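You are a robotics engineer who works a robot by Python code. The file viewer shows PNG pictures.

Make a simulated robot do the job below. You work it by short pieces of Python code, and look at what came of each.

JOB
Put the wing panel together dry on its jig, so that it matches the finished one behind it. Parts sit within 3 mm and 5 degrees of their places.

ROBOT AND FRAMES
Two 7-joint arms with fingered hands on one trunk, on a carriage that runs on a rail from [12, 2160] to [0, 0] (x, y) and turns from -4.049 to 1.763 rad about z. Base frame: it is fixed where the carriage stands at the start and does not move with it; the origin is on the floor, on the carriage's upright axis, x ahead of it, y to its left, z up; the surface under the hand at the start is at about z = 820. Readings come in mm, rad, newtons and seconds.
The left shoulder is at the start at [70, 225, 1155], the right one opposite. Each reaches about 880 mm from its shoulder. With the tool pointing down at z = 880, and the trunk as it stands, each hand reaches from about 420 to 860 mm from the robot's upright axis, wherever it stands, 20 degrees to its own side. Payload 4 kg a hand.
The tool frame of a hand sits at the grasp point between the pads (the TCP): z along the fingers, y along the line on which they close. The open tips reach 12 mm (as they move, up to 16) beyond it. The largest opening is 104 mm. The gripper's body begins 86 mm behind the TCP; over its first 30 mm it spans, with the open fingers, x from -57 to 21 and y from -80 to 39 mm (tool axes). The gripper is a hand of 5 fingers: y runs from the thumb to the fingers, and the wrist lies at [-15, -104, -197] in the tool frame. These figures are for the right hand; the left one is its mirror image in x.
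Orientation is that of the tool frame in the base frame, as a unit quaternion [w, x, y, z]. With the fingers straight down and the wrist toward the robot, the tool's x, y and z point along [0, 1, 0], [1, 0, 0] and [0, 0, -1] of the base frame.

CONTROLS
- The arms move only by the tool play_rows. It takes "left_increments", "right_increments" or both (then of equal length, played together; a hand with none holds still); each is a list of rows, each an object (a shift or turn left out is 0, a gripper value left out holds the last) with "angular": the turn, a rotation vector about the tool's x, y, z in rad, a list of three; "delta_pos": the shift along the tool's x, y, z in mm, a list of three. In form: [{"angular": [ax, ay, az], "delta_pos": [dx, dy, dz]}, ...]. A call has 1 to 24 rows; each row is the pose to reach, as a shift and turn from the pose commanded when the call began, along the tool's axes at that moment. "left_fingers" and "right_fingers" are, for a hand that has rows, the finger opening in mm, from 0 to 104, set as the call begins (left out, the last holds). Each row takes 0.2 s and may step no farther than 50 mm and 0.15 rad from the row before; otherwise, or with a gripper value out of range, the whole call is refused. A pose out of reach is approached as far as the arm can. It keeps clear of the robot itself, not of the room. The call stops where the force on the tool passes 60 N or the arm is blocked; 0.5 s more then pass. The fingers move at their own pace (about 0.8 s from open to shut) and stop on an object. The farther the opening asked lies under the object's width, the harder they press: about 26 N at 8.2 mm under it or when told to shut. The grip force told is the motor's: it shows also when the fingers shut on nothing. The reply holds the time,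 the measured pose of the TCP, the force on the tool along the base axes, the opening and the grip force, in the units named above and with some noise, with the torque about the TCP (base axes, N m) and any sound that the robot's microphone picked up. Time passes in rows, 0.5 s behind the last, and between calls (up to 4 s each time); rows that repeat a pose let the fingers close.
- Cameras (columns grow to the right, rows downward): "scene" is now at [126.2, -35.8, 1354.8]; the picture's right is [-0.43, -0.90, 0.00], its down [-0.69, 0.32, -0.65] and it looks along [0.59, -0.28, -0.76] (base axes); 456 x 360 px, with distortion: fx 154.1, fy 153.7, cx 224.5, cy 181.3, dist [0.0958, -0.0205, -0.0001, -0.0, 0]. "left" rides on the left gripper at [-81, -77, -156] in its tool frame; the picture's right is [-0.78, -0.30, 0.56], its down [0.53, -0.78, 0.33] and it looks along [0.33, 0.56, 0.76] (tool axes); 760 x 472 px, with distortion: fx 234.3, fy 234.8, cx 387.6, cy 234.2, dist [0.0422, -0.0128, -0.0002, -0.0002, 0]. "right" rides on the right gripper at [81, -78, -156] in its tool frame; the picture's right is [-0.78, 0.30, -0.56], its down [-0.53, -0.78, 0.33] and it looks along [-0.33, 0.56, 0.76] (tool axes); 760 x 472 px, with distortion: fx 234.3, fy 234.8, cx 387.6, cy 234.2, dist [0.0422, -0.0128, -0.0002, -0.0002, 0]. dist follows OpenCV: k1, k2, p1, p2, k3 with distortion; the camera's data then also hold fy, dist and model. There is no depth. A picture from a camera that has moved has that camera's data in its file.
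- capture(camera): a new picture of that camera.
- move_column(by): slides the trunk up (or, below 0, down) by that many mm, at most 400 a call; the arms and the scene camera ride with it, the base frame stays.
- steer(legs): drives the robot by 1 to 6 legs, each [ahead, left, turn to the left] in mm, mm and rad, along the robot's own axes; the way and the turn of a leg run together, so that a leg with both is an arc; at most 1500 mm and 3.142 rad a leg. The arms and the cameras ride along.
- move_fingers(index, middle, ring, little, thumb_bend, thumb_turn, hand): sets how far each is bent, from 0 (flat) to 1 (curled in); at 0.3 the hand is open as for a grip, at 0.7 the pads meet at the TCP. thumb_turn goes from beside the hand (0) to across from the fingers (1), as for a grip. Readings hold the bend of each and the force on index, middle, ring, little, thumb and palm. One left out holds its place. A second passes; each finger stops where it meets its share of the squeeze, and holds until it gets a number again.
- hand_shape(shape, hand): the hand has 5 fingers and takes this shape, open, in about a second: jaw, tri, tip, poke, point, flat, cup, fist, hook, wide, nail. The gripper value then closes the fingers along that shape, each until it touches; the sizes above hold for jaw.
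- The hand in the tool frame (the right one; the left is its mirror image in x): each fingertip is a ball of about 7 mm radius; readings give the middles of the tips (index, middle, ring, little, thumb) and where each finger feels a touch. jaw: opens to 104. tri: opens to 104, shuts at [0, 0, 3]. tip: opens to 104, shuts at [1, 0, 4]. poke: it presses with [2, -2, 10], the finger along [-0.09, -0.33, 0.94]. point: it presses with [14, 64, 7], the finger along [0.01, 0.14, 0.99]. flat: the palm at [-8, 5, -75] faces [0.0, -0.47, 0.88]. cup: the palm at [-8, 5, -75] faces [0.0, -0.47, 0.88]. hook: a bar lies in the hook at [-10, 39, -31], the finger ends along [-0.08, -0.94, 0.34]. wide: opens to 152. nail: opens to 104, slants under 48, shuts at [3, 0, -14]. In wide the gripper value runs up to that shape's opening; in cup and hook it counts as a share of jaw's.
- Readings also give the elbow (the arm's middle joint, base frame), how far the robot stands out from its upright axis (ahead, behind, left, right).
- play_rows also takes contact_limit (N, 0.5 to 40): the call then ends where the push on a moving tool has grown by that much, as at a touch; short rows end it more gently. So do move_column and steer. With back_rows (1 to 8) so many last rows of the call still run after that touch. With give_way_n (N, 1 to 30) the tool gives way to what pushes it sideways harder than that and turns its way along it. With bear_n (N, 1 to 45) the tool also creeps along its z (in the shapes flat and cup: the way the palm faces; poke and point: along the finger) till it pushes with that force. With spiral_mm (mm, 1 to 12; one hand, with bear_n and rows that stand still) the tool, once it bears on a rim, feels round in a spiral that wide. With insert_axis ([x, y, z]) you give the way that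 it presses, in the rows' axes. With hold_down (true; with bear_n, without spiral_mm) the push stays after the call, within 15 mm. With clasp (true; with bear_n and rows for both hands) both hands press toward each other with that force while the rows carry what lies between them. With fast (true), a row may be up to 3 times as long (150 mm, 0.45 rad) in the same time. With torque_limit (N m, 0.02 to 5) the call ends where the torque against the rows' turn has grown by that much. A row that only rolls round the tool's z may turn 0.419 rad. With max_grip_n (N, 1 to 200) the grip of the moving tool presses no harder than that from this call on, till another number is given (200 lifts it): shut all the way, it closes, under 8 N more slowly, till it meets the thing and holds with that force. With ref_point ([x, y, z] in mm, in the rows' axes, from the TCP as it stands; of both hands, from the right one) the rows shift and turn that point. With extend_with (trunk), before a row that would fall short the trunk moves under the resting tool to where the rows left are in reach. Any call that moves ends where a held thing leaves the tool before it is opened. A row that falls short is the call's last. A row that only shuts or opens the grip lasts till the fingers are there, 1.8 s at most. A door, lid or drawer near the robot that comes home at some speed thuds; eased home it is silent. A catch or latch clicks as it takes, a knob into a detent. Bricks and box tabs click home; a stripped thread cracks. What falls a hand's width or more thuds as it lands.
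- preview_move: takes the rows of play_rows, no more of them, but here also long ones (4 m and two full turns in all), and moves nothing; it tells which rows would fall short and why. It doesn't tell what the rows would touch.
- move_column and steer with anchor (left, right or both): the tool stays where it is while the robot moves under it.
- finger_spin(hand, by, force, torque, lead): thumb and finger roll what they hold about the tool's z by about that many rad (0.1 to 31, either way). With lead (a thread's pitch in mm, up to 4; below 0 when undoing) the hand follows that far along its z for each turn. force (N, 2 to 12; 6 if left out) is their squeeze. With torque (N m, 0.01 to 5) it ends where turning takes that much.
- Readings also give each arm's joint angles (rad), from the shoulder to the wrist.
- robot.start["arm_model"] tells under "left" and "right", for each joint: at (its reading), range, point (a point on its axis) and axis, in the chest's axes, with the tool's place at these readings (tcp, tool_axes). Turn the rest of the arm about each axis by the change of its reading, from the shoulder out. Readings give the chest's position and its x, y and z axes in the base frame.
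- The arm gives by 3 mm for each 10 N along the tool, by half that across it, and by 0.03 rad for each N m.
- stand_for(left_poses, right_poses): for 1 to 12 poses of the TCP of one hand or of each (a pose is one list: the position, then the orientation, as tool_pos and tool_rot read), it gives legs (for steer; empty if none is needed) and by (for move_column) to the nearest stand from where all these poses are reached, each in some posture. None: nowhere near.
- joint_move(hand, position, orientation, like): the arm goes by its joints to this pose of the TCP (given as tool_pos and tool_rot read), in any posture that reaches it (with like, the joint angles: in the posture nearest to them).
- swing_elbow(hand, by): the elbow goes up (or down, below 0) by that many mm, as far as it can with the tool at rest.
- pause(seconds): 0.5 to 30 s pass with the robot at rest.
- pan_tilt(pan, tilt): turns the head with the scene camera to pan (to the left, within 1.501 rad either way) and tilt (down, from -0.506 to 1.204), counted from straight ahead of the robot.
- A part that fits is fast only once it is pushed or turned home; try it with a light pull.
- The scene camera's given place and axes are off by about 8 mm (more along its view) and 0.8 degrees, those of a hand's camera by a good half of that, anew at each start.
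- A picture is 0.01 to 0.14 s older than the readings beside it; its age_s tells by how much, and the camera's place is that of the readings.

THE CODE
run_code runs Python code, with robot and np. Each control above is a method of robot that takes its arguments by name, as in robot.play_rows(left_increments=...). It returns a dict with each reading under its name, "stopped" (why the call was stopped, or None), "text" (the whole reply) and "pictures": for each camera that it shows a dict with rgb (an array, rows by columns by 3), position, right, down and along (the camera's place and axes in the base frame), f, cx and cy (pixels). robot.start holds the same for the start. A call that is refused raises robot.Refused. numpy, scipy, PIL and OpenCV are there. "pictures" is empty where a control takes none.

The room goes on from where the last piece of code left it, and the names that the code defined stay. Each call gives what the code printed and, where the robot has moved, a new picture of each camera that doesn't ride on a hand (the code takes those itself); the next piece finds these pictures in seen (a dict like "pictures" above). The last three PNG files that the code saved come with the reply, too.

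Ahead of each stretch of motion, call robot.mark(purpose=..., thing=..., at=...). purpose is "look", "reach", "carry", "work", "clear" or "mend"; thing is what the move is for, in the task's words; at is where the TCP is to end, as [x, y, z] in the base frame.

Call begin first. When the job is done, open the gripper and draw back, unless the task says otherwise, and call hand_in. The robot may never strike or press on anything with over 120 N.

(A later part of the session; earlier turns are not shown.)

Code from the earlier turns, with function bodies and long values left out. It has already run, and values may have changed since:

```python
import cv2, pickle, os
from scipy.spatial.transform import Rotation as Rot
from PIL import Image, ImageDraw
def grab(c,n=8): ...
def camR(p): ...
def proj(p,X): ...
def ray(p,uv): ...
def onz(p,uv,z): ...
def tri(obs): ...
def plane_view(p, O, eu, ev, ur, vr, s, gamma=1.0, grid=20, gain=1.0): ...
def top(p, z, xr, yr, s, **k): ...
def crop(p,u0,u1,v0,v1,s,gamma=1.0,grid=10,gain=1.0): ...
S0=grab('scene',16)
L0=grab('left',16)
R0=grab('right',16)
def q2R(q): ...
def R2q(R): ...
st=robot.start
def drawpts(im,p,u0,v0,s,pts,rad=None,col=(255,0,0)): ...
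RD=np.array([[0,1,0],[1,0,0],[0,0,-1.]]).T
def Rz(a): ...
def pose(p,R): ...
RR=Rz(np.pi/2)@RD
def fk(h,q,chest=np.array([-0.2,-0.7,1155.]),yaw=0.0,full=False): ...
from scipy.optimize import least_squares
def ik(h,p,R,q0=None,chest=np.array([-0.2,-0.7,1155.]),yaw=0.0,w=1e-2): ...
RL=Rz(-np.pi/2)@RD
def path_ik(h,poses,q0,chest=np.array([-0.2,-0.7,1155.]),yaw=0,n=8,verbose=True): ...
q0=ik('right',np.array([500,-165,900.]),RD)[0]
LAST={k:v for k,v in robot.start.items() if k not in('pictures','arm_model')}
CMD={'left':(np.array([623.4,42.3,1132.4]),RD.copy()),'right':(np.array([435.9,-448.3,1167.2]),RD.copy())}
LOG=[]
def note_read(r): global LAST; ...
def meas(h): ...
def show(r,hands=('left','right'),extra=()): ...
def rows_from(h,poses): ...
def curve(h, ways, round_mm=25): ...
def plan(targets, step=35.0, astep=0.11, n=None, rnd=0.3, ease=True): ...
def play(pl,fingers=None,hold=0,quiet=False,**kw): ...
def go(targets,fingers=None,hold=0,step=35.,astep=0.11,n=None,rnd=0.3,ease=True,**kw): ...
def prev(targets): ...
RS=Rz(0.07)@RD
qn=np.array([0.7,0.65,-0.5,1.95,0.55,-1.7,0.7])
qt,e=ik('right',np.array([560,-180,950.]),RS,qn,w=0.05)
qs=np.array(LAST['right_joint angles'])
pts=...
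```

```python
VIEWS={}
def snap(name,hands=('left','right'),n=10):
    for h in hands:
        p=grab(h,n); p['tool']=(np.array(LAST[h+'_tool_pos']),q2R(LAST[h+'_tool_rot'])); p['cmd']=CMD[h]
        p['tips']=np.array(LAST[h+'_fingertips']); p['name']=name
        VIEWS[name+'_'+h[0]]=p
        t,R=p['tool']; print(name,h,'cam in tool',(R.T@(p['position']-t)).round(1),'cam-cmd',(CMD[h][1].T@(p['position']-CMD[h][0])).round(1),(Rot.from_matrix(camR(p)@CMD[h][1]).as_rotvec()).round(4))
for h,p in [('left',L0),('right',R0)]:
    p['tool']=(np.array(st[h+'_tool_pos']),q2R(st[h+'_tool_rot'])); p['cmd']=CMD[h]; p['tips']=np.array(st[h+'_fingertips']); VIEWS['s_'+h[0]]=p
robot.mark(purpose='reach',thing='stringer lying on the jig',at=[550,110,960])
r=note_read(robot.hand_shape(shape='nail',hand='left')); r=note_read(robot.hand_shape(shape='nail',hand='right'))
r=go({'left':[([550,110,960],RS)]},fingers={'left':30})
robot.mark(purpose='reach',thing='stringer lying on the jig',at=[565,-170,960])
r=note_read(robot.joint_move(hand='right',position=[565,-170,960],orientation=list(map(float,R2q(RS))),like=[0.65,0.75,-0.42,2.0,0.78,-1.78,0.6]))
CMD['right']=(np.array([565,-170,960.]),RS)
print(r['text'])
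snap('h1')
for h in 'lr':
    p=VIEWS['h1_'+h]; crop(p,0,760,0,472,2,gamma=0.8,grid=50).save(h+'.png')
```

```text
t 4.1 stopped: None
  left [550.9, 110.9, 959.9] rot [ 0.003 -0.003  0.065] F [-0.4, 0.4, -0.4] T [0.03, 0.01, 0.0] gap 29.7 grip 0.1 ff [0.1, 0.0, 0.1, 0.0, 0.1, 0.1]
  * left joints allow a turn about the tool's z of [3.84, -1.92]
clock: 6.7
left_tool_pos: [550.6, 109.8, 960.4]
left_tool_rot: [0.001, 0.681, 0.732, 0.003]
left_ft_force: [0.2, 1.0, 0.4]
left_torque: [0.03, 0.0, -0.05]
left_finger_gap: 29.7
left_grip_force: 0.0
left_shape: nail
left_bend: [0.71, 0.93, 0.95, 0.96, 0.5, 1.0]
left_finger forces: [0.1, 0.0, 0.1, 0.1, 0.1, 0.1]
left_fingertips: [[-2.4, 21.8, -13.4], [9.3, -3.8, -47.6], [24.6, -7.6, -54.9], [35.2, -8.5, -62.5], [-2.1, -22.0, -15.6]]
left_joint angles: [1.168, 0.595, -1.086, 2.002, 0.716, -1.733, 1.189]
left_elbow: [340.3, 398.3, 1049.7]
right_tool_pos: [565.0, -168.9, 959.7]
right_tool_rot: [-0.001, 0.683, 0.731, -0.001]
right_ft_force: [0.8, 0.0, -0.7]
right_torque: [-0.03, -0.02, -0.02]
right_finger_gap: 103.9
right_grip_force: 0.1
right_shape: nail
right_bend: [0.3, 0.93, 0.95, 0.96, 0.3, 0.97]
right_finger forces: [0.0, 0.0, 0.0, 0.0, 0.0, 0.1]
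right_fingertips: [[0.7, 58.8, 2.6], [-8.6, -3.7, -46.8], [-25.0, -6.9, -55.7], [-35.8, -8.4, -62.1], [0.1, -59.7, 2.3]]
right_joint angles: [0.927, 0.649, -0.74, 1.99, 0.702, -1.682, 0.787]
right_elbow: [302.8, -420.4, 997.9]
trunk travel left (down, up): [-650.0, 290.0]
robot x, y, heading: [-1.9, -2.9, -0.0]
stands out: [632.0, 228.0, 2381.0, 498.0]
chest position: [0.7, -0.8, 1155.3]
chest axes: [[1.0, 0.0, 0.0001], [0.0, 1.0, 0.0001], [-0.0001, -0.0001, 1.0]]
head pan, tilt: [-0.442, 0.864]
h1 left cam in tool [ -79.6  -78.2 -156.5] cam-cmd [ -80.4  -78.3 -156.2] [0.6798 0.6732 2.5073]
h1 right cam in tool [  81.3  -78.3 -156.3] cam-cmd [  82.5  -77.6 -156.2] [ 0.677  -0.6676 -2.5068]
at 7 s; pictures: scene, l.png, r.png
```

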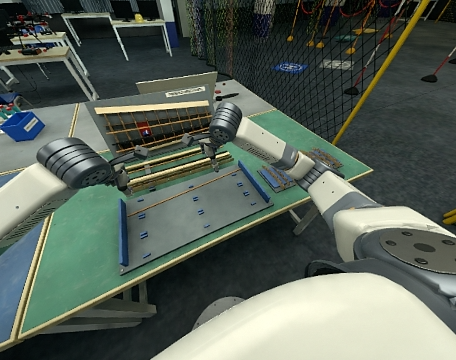

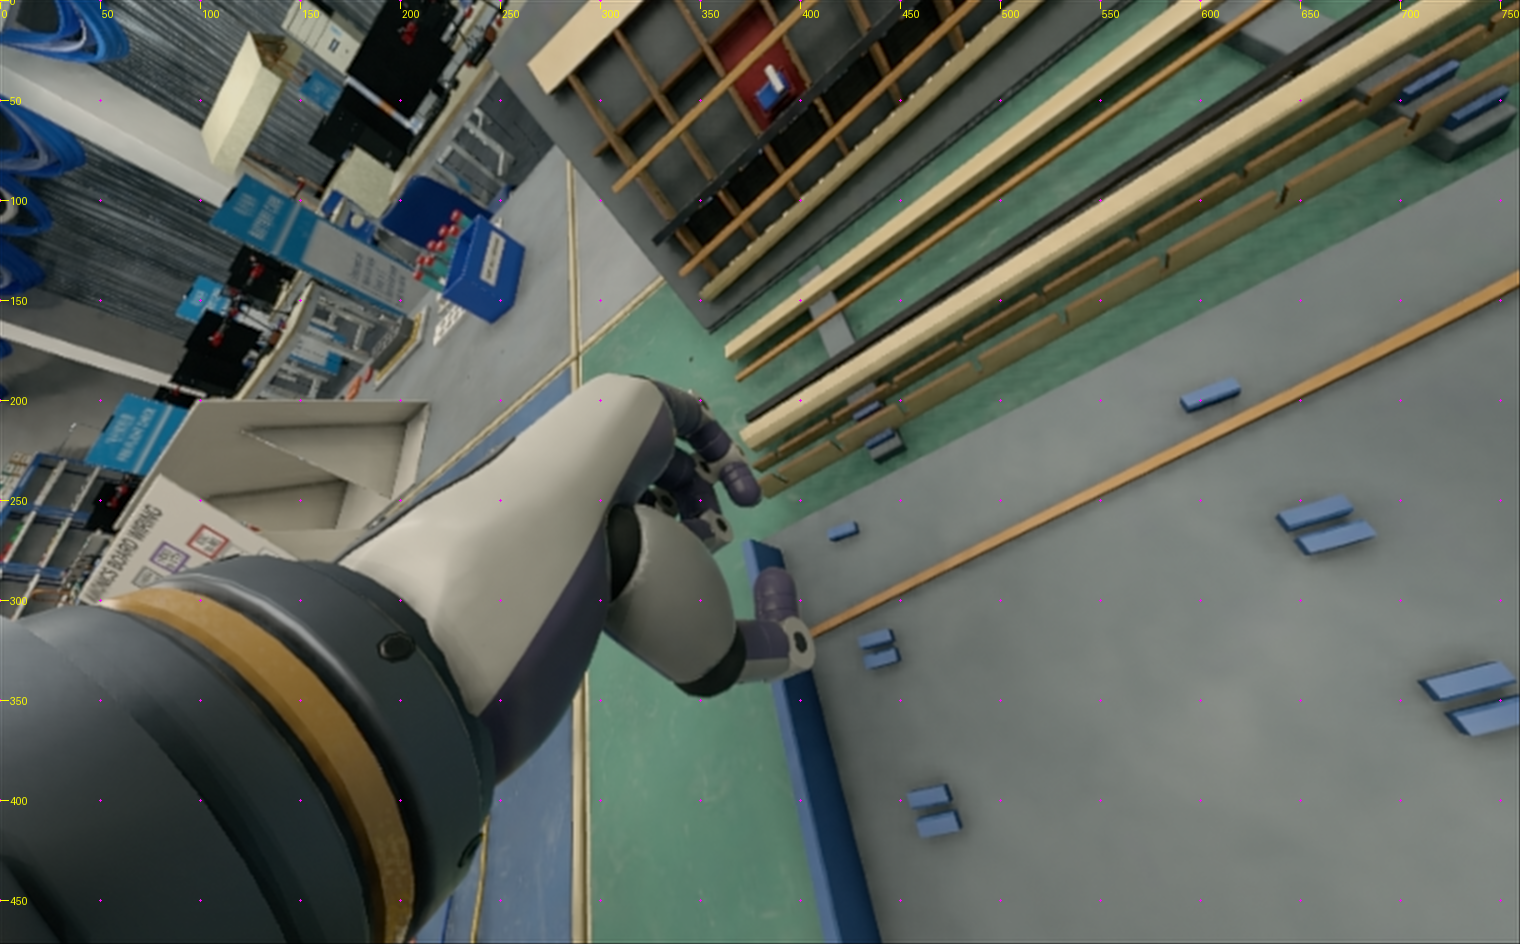

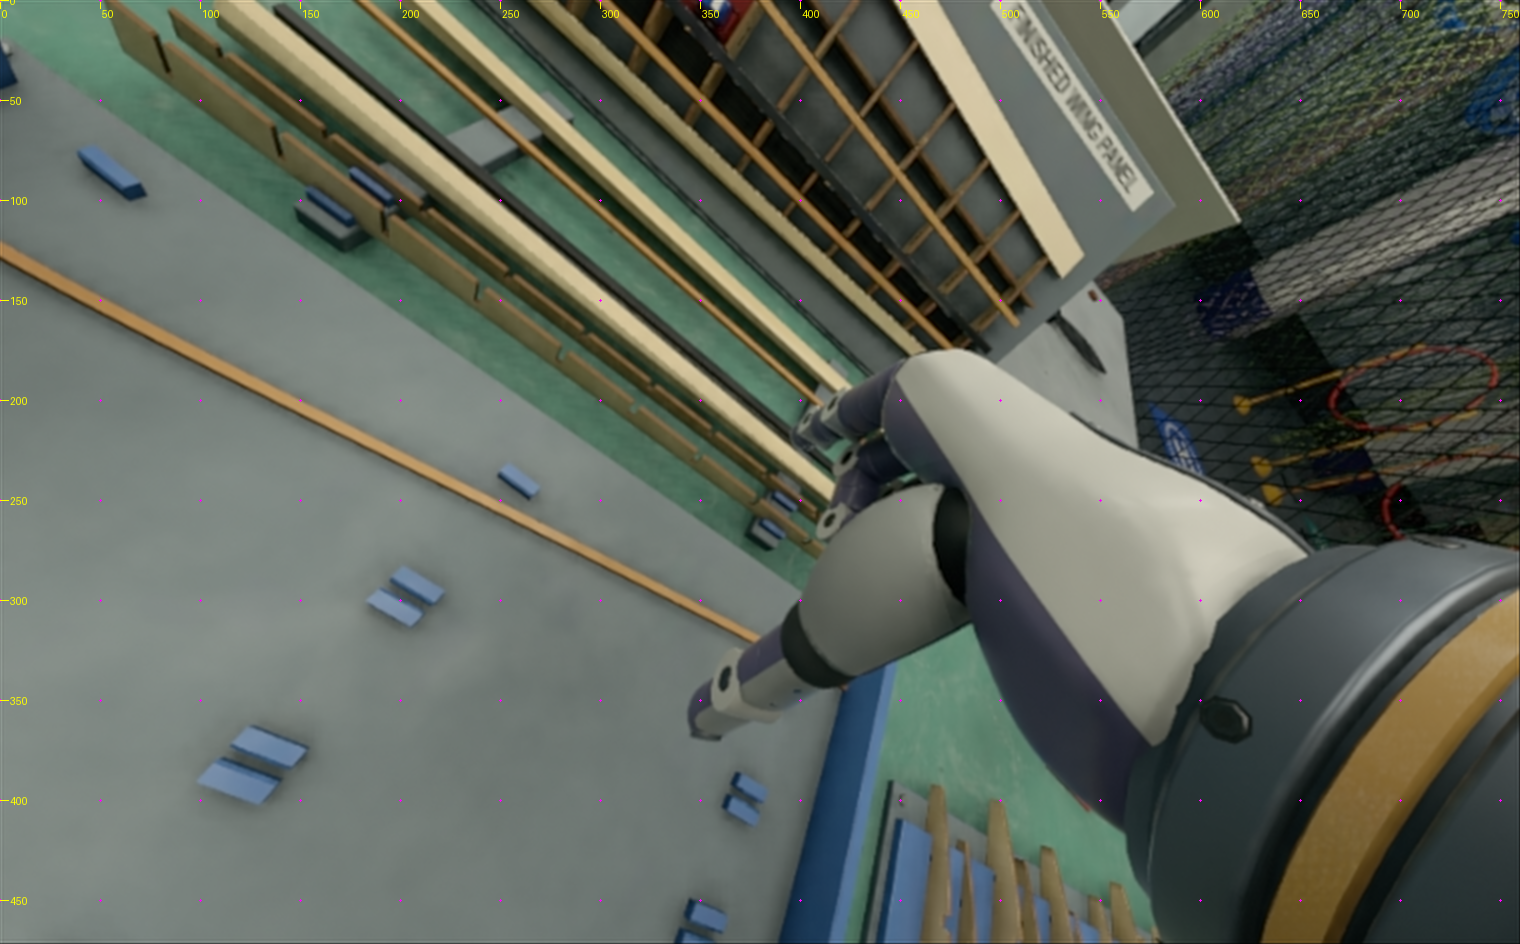

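```python
def sheet(ims,cols,name):
    w=max(i.width for i in ims);h=max(i.height for i in ims); rows=(len(ims)+cols-1)//cols
    S=Image.new('RGB',(w*cols+4*(cols-1),h*rows+4*(rows-1)),(255,255,255))
    for k,i in enumerate(ims): S.paste(i,((k%cols)*(w+4),(k//cols)*(h+4)))
    S.save(name)
L1=VIEWS['h1_l'];R1=VIEWS['h1_r']
sheet([crop(R1,92,162,352,408,10),crop(R1,170,240,270,326,10),crop(L1,690,760,320,376,10),crop(L1,628,698,235,291,10)],2,'a.png')
sheet([crop(R1,25,95,60,116,10),crop(L1,570,640,170,226,10),crop(L1,430,500,375,431,10),crop(L1,395,465,250,306,10)],2,'b.png')
crop(R1,40,260,0,165,7,gamma=0.8).save('c.png')
```

```text
at 7 s; pictures: a.png, b.png, c.png
```

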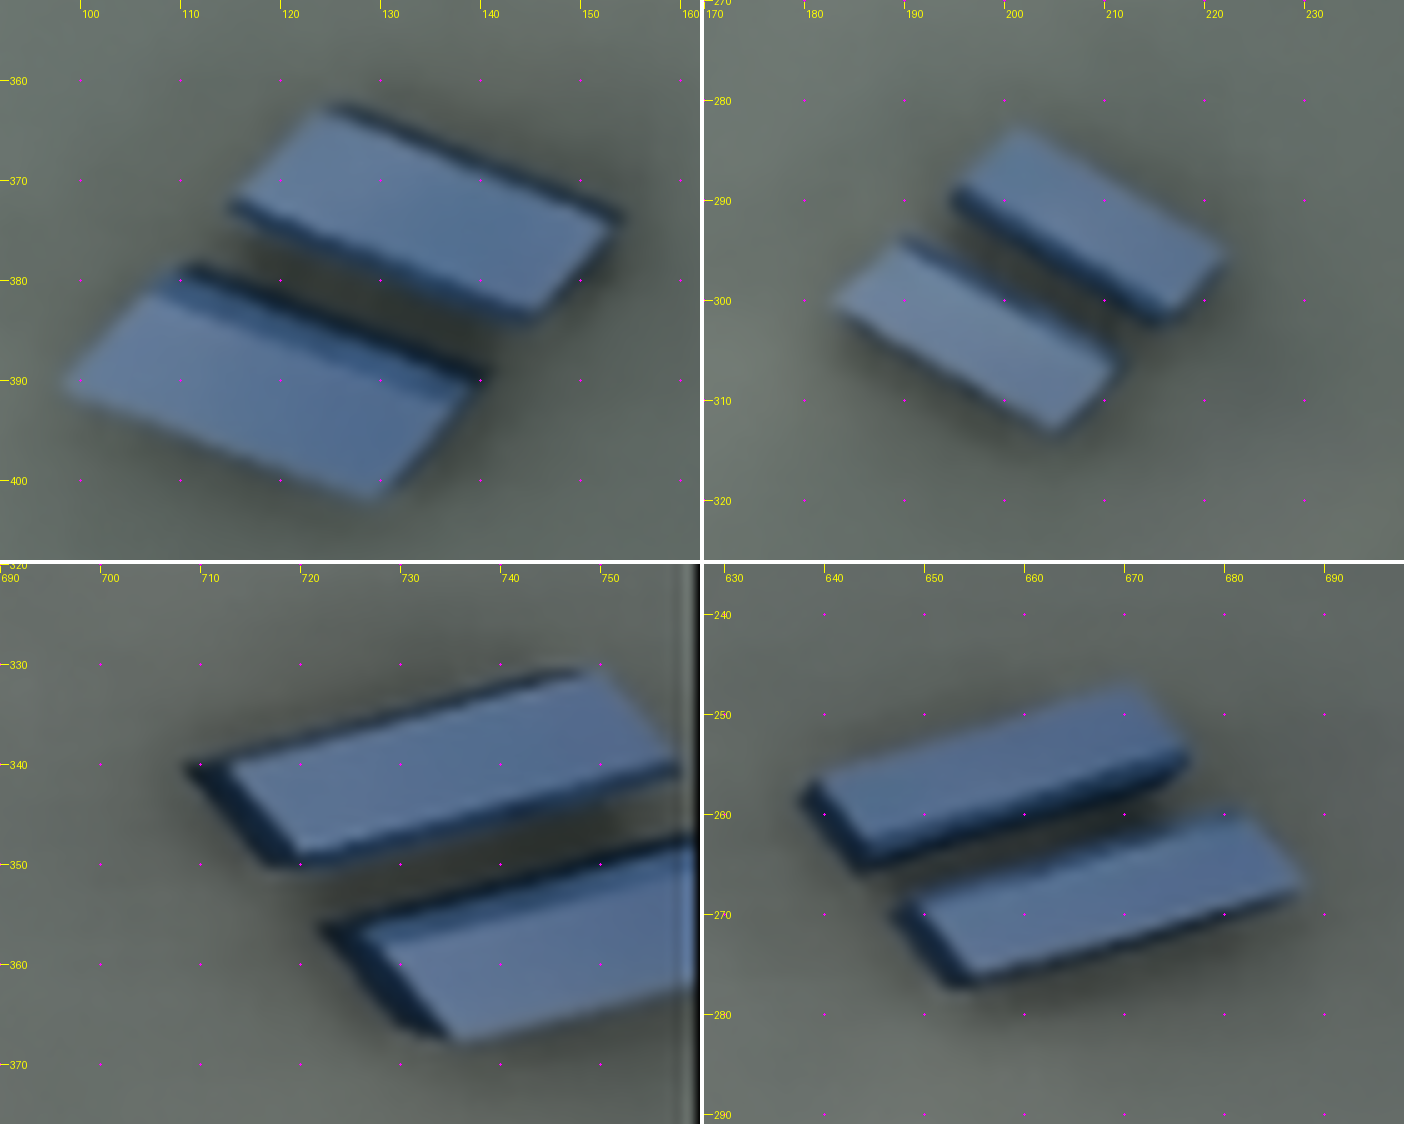

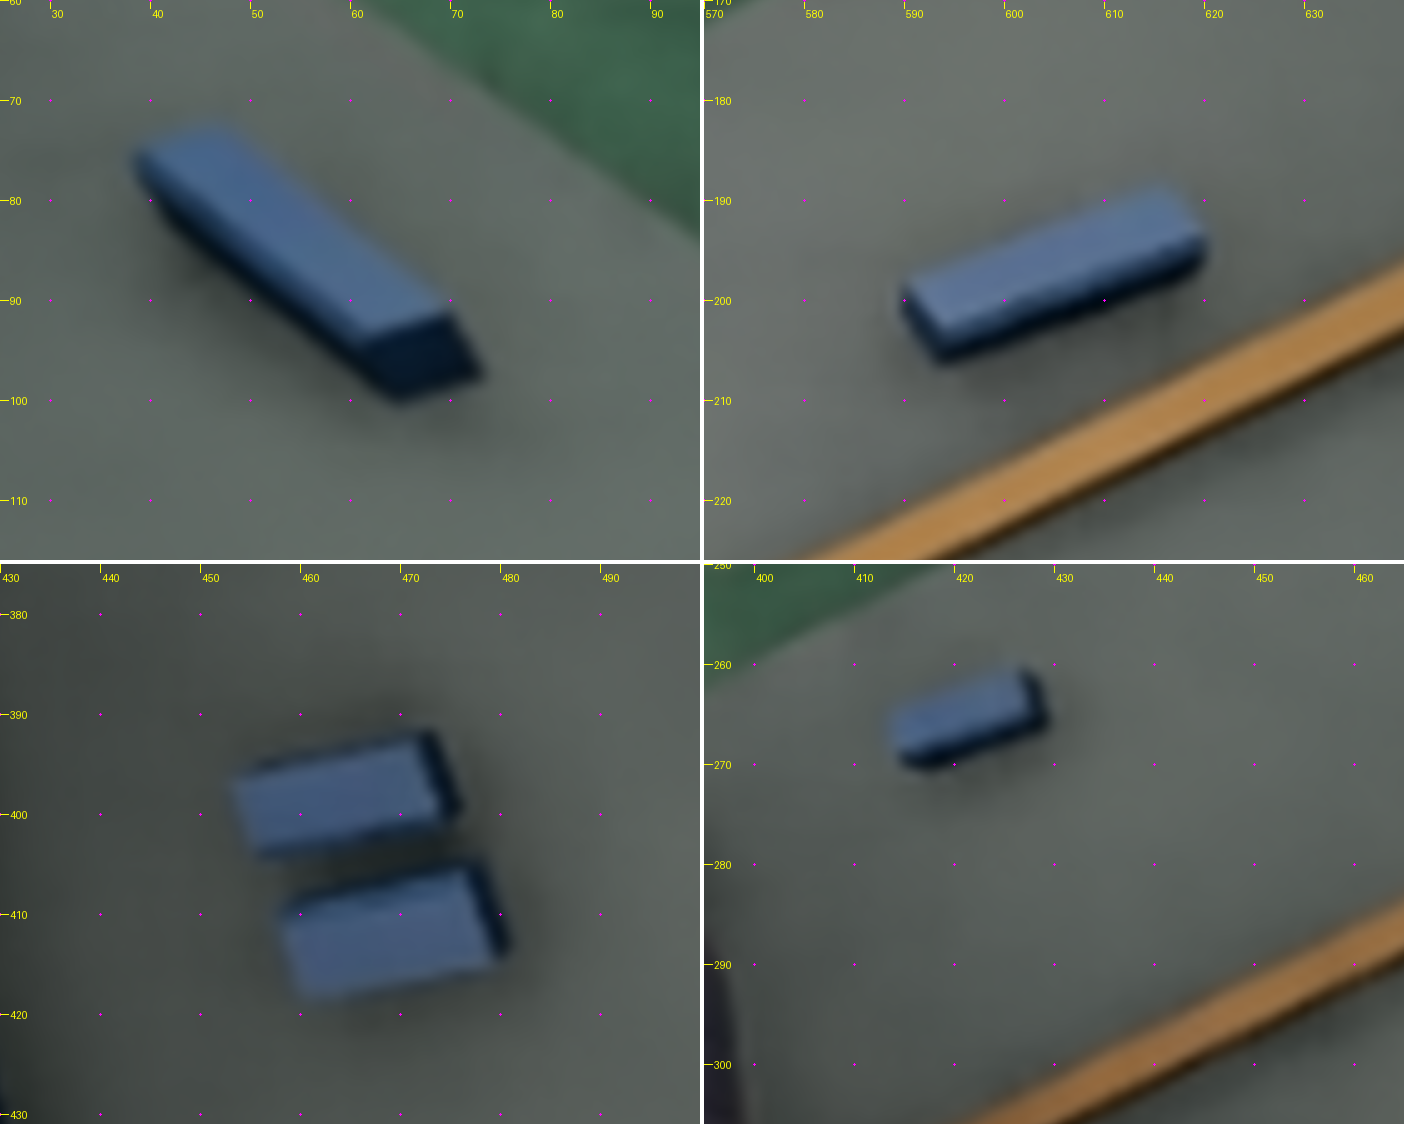

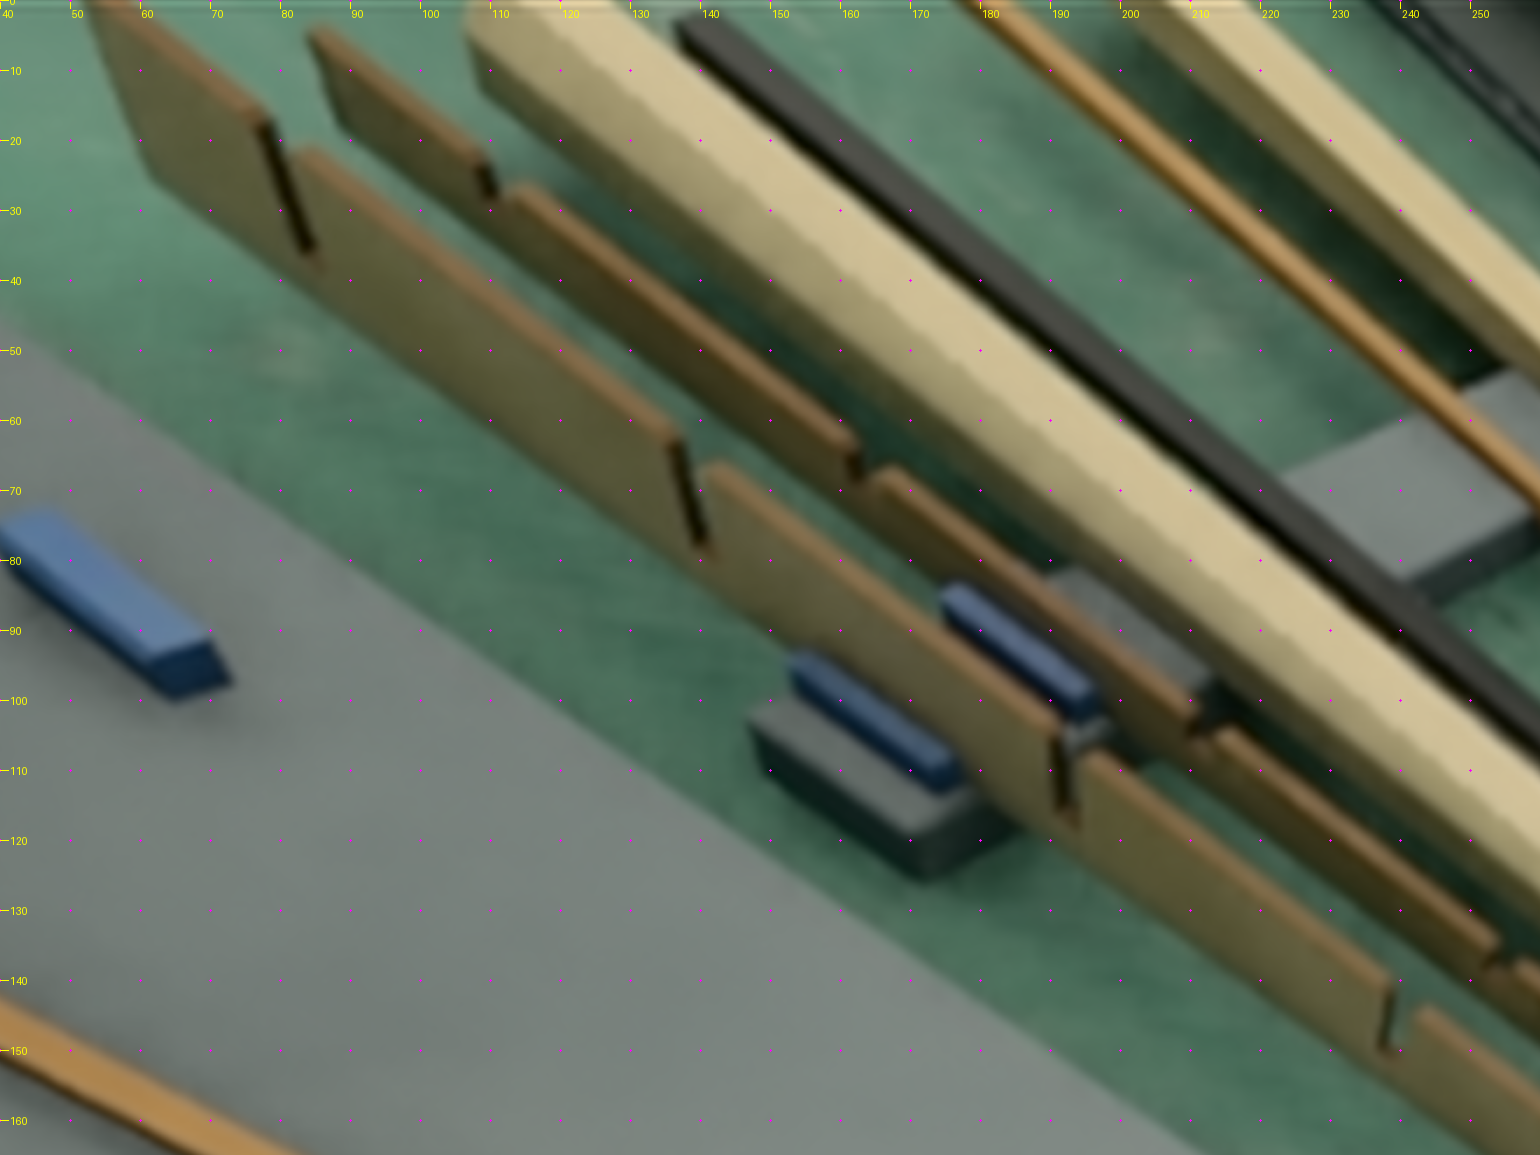

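```python
CAL={'left':np.zeros(6),'right':np.zeros(6),'scene':np.zeros(6)}
def cal(p,c=None,d=None):
    c=CAL[p['cam']] if c is None else c
    if d is None: d=p.get('dv')
    if d is not None: c=c+d
    R=camR(p); q=dict(p); q['position']=p['position']+R.T@c[:3]
    R2=Rot.from_rotvec(c[3:]).as_matrix()@R
    q['right'],q['down'],q['along']=R2; return q
def V(n): return cal(VIEWS[n])
def warp_top(p,z,xr,yr,s):
    xs=np.arange(xr[0],xr[1],1/s); ys=np.arange(yr[0],yr[1],1/s)
    X=np.stack([*np.meshgrid(xs,ys,indexing='ij'),np.full((len(xs),len(ys)),z)],-1)
    uv=proj(p,X).astype(np.float32)
    ok=(uv[...,0]>1)&(uv[...,0]<p['rgb'].shape[1]-2)&(uv[...,1]>1)&(uv[...,1]<p['rgb'].shape[0]-2)
    return cv2.remap(p['rgb'].astype(np.float32),uv[...,0],uv[...,1],cv2.INTER_CUBIC),X,ok
from scipy import ndimage as ndi
def blue_blobs(p,z=838):
    im,X,ok=warp_top(p,z,(340,625),(-300,170),4)
    B=im[...,2]; bl=im[...,2]-im[...,0]
    m=(bl>18)&(B>45)&ok&(im[...,2]>im[...,1]+8)
    lab,n=ndi.label(m); out=[]
    for i in range(1,n+1):
        mm=lab==i
        if not 60*16<mm.sum()<400*16: continue
        if (ndi.binary_dilation(mm,iterations=4)&~ok).any(): continue
        top_=np.percentile(B[mm],70); m2=mm&(B>0.80*top_)
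        l2,n2=ndi.label(m2)
        for j in range(1,n2+1):
            m3=l2==j
            if m3.sum()<50*16: continue
            c=X[m3].mean(0); out.append((c,m3.sum()/16,proj(p,c)))
    return out
for n in ['s_l','s_r','h1_l','h1_r']:
    print(n)
    for c,a,uv in blue_blobs(V(n)): print('  ',c.round(1),round(a),uv.round(1))
```

```text
s_l
   [440.9 -67.7 838. ] 131 [654.5 422.7]
   [443.9 131.6 838. ] 124 [491.6 458. ]
   [452.5 -67.8 838. ] 113 [645.7 410.7]
   [455.6 131.3 838. ] 106 [487.3 447.2]
   [506.7 -68.  838. ] 119 [607.8 360.5]
   [518.5 -69.4 838. ] 112 [601.5 350.4]
   [521.4 130.9 838. ] 119 [465.3 393.8]
   [533.2 129.8 838. ] 114 [462.4 385.1]
   [582.4 -72.6 838. ] 122 [568.1 303.3]
   [604.2 127.2 838. ] 138 [444.7 339.4]
s_r
   [ 382.  -261.5  838. ] 121 [149.9 294.1]
   [ 558.5 -263.8  838. ] 151 [233.8 207.6]
   [578.6 -59.3 838. ] 162 [112.6 125.1]
h1_l
   [442.  132.2 838. ] 127 [468.4 412.4]
   [453.4 132.4 838. ] 111 [463.2 398.2]
   [504.7 -67.1 838. ] 117 [668.4 268. ]
   [516.3 -68.  838. ] 123 [657.4 254.8]
   [519.3 131.9 838. ] 111 [439.7 329.2]
   [530.9 130.8 838. ] 119 [437.  318.7]
   [580.2 -71.7 838. ] 129 [604.9 195.5]
   [602.2 128.4 838. ] 140 [419.8 264.5]
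h1_r
   [431.3 -65.4 838. ] 143 [118.2 390.9]
   [ 443.  -273.4  838. ] 122 [354.7 458.5]
   [443.2 -65.5 838. ] 126 [134.3 373.1]
   [ 487.9 -273.   838. ] 125 [371.8 405.7]
   [ 499.9 -274.4  838. ] 136 [376.7 393.8]
   [500.  -65.1 838. ] 127 [197.1 303.4]
   [512.2 -65.8 838. ] 131 [208.9 291.6]
   [578.8 -68.1 838. ] 142 [259.9 238.9]
   [598.5 139.7 838. ] 141 [54.3 82.5]
at 7 s; pictures: none, as the robot has not moved
```

```python
def blue_blobs(p,z=838):
    im,X,ok=warp_top(p,z,(340,625),(-300,170),4)
    B=im[...,2]; bl=im[...,2]-im[...,0]
    m=(bl>18)&(B>45)&ok&(im[...,2]>im[...,1]+8)
    lab,n=ndi.label(m); out=[]
    for i in range(1,n+1):
        mm=lab==i
        if not 60*16<mm.sum()<700*16: continue
        if (ndi.binary_dilation(mm,iterations=4)&~ok).any(): continue
        top_=np.percentile(B[mm],70); m2=mm&(B>0.82*top_)
        l2,n2=ndi.label(m2)
        for j in range(1,n2+1):
            m3=l2==j
            if not 50*16<m3.sum()<190*16: continue
            c=X[m3].mean(0); out.append((c,m3.sum()/16,proj(p,c)))
    return out
BL={'LE_r':(372,130),'LE_m':(378,-67),'LE_t':(385,-270),'Fa_r':(440,131),'Fb_r':(452,131),'Fa_m':(436,-66),'Fb_m':(448,-66),'Fa_t':(433,-270),'Fb_t':(445,-270),
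    'Ra_r':(518,131),'Rb_r':(530,130),'Ra_m':(503,-66),'Rb_m':(515,-67),'Ra_t':(489,-270),'Rb_t':(501,-271),'TE_r':(601,130),'TE_m':(580,-68),'TE_t':(559,-270)}
OBS={}  # point -> {view: uv}
def add_blobs(n):
    for c,a,uv in blue_blobs(V(n)):
        k=min(BL,key=lambda k:np.hypot((BL[k][0]-c[0])*2,(BL[k][1]-c[1])*0.5))
        OBS.setdefault(k,{})[n]=uv; print(n,k,c[:2].round(1),round(a),end=' | ')
    print()
for n in ['s_l','s_r','h1_l','h1_r']: add_blobs(n)
def handmask(p):
    m=np.ones(p['rgb'].shape[:2],np.uint8)*255
    poly=np.array([(0,290),(160,265),(290,175),(345,180),(400,210),(400,300),(440,370),(400,375),(300,345),(255,400),(240,472),(0,472)])
    if p['cam']=='right': poly=np.array([(775-u,v) for u,v in poly]+[(760,472),(760,290)]); poly[:,1]-=np.where(poly[:,1]<300,8,-5)
    cv2.fillPoly(m,[poly.astype(np.int32)],0); return m
sift=cv2.SIFT_create(contrastThreshold=0.02)
def feats(n):
    p=VIEWS[n]
    if 'kp' not in p:
        g=cv2.cvtColor(np.clip(255*(p['rgb']/255)**0.7,0,255).astype(np.uint8),cv2.COLOR_RGB2GRAY)
        k,d=sift.detectAndCompute(g,handmask(p)); p['kp']=(np.array([x.pt for x in k])-0.25,d)
    return p['kp']
def match(a,b,tol=3.0):
    ka,da=feats(a);kb,db=feats(b); out=[]
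    for m,m2 in cv2.BFMatcher().knnMatch(da,db,k=2):
        if m.distance<0.7*m2.distance:
            X,e=tri([(V(a),ka[m.queryIdx]),(V(b),kb[m.trainIdx])])
            if np.abs(e).max()<tol and (X-V(a)['position'])@V(a)['along']>100: out.append((ka[m.queryIdx],kb[m.trainIdx],X))
    return out
MT={}
for a,b in [('s_l','h1_l'),('s_r','h1_r')]:
    MT[a,b]=match(a,b); print(a,b,len(MT[a,b]))
```

```text
s_l Fa_m [440.9 -67.7] 127 | s_l Fa_r [443.9 131.6] 119 | s_l Fb_m [452.5 -67.7] 109 | s_l Fb_r [455.6 131.2] 102 | s_l Ra_m [506.7 -68. ] 116 | s_l Rb_m [518.4 -69.4] 107 | s_l Ra_r [521.4 130.8] 113 | s_l Rb_r [533.2 129.7] 109 | s_l TE_m [582.4 -72.6] 116 | s_l TE_r [604.2 127.1] 132 | 
s_r LE_t [ 382.  -261.6] 115 | s_r Fa_t [ 432.6 -260.9] 118 | s_r Fb_t [ 444.7 -261. ] 128 | s_r Ra_t [ 488.6 -260.3] 119 | s_r Rb_t [ 500.5 -261.4] 134 | s_r Ra_m [501.2 -56. ] 127 | s_r Rb_m [513.3 -57.1] 143 | s_r TE_t [ 558.4 -263.8] 143 | s_r TE_m [578.6 -59.3] 158 | 
h1_l Fa_r [442.  132.2] 122 | h1_l Fb_r [453.4 132.4] 108 | h1_l Ra_m [504.7 -67.1] 115 | h1_l Rb_m [516.3 -68. ] 118 | h1_l Ra_r [519.3 131.8] 108 | h1_l Rb_r [530.9 130.8] 115 | h1_l TE_m [580.2 -71.6] 123 | h1_l TE_r [602.2 128.4] 135 | 
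h1_r Fa_m [431.2 -65.4] 140 | h1_r Fb_t [ 443.  -273.3] 119 | h1_r Fb_m [443.2 -65.5] 124 | h1_r Ra_t [ 487.8 -273. ] 121 | h1_r Rb_t [ 499.9 -274.3] 130 | h1_r Ra_m [500.  -65.2] 123 | h1_r Rb_m [512.2 -65.8] 127 | h1_r TE_m [578.8 -68. ] 136 | h1_r TE_r [598.5 139.6] 135 | 
s_l h1_l 73
s_r h1_r 25
at 7 s; pictures: none, as the robot has not moved
```

```python
for (a,b),ms in MT.items():
    for i,(ua,ub,X) in enumerate(ms): OBS[f'sift_{a}_{b}_{i}']={a:ua,b:ub}
for k,(l,r) in pts.items() if isinstance(pts,dict) else []: pass
OBS['TEtip']={'s_l':(631.5,108.5),'s_r':(318,150)}
OBS['sttip']={'s_l':(644,118.5),'s_r':(311.5,155.5)}
OBS['LEtip']={'s_l':(693.5,143.5),'s_r':(297,173.5)}
def tri_multi(ps,uvs):
    A=np.zeros((3,3));b=np.zeros(3)
    for p,uv in zip(ps,uvs):
        v=ray(p,uv); M=np.eye(3)-np.outer(v,v); A+=M;b+=M@p['position']
    return np.linalg.solve(A,b)
def run_ba(verbose=True,extra=None):
    keys=[k for k,o in OBS.items() if len(o)>=2]; names=sorted({n for k in keys for n in OBS[k]})
    X0=np.array([tri_multi([V(n) for n in OBS[k]],list(OBS[k].values())) for k in keys])
    idx={n:([i for i,k in enumerate(keys) if n in OBS[k]]) for n in names}
    uv={n:np.array([OBS[keys[i]][n] for i in idx[n]],float) for n in names}
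    w={n:np.array([0.5 if keys[i].startswith('sift') else 1.0 for i in idx[n]])/0.25 for n in names}
    blk=[i for i,k in enumerate(keys) if k in BL]
    def f(x):
        c={'left':x[:6],'right':x[6:12]}; X=x[12:].reshape(-1,3); res=[]
        for n in names:
            p=cal(VIEWS[n],c[VIEWS[n]['cam']]); res.append(((proj(p,X[idx[n]])-uv[n])*w[n][:,None]).ravel())
        sg=np.array([4,4,5,.008,.008,.008]); res+= [x[:6]/sg,x[6:12]/sg]
        res.append((X[blk,2]-X[blk,2].mean())/0.3)
        if extra: res.append(extra(c))
        return np.concatenate(res)
    s=least_squares(f,np.r_[CAL['left'],CAL['right'],X0.ravel()],loss='soft_l1',x_scale='jac',max_nfev=40)
    CAL['left']=s.x[:6].copy();CAL['right']=s.x[6:12].copy(); X=s.x[12:].reshape(-1,3)
    if verbose:
        print(CAL['left'].round(4),CAL['right'].round(4))
        for n in names:
            e=proj(V(n),X[idx[n]])-uv[n]; print(n,len(e),'med',np.median(np.abs(e)).round(2))
        for i,k in enumerate(keys):
            if not k.startswith('sift'): print(k,X[i].round(1),{n:(proj(V(n),X[i])-OBS[k][n]).round(1).tolist() for n in OBS[k]})
    return dict(zip(keys,X))
PT=run_ba()
```

```text
[-7.8470e-01 -4.7769e+00 -4.4489e+00  1.3300e-02  2.8000e-03 -3.6000e-03] [-1.3296e+00 -1.0890e-01  8.0630e+00  4.9000e-03 -3.4000e-03 -6.0000e-03]
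h1_l 81 med 0.16
h1_r 34 med 0.15
s_l 86 med 0.16
s_r 34 med 0.19
Fa_m [438.  -67.9 844. ] {'s_l': [-0.2, -0.1], 'h1_r': [0.0, 0.2]}
Fa_r [439.9 131.2 843.9] {'s_l': [0.3, -0.5], 'h1_l': [-0.2, 0.2]}
Fb_m [449.5 -68.  843.9] {'s_l': [-0.0, 0.1], 'h1_r': [0.0, 0.0]}
Fb_r [451.4 131.3 843.9] {'s_l': [0.2, -0.2], 'h1_l': [-0.1, 0.1]}
Ra_m [503.8 -67.8 844. ] {'s_l': [-0.1, 0.1], 's_r': [0.2, 0.3], 'h1_l': [0.1, -0.1], 'h1_r': [-0.3, -0.3]}
Rb_m [515.4 -68.7 843.8] {'s_l': [-0.4, 0.2], 's_r': [-0.1, 0.2], 'h1_l': [0.2, -0.1], 'h1_r': [0.0, -0.2]}
Ra_r [517.4 130.9 843.9] {'s_l': [0.2, -0.1], 'h1_l': [-0.1, 0.1]}
Rb_r [529.1 129.8 843.9] {'s_l': [0.2, -0.0], 'h1_l': [-0.2, 0.0]}
TE_m [578.8 -71.6 844. ] {'s_l': [-0.1, 0.5], 's_r': [-0.1, 0.3], 'h1_l': [-0.1, -0.2], 'h1_r': [0.1, 0.1]}
TE_r [599.9 127.1 843.7] {'s_l': [0.4, 0.1], 'h1_l': [0.2, -0.0], 'h1_r': [0.0, -0.8]}
Fb_t [ 447.6 -266.3  843.9] {'s_r': [0.1, -0.1], 'h1_r': [-0.0, 0.1]}
Ra_t [ 490.3 -266.2  844. ] {'s_r': [0.1, -0.1], 'h1_r': [-0.1, 0.0]}
Rb_t [ 501.8 -267.5  844. ] {'s_r': [0.2, -0.0], 'h1_r': [-0.2, 0.0]}
TEtip [ 801.3 -321.   838. ] {'s_l': [-0.0, -0.0], 's_r': [-0.0, 0.0]}
sttip [ 773.7 -317.3  839. ] {'s_l': [0.0, 0.1], 's_r': [0.1, -0.1]}
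LEtip [ 698.9 -317.1  846.7] {'s_l': [-0.0, -0.1], 's_r': [-0.1, 0.0]}
at 7 s; pictures: none, as the robot has not moved
```

```python
def tipsW(p):
    t,R=p['tool']; return p['tips']@R.T+t
ims=[]
for n,box in [('h1_l',(345,405,225,310)),('s_l',(335,395,190,275)),('s_r',(385,445,185,270))]:
    p=V(n); im=crop(p,*box,9,gamma=0.6); drawpts(im,p,box[0],box[2],9,tipsW(p),7); ims.append(im)
sheet(ims,3,'a.png')
top(V('h1_l'),836,(420,830),(230,-260),3,gamma=0.8).save('b.png')
top(V('h1_r'),836,(420,830),(170,-330),3,gamma=0.8).save('c.png')
```

```text
at 7 s; pictures: a.png, b.png, c.png
```

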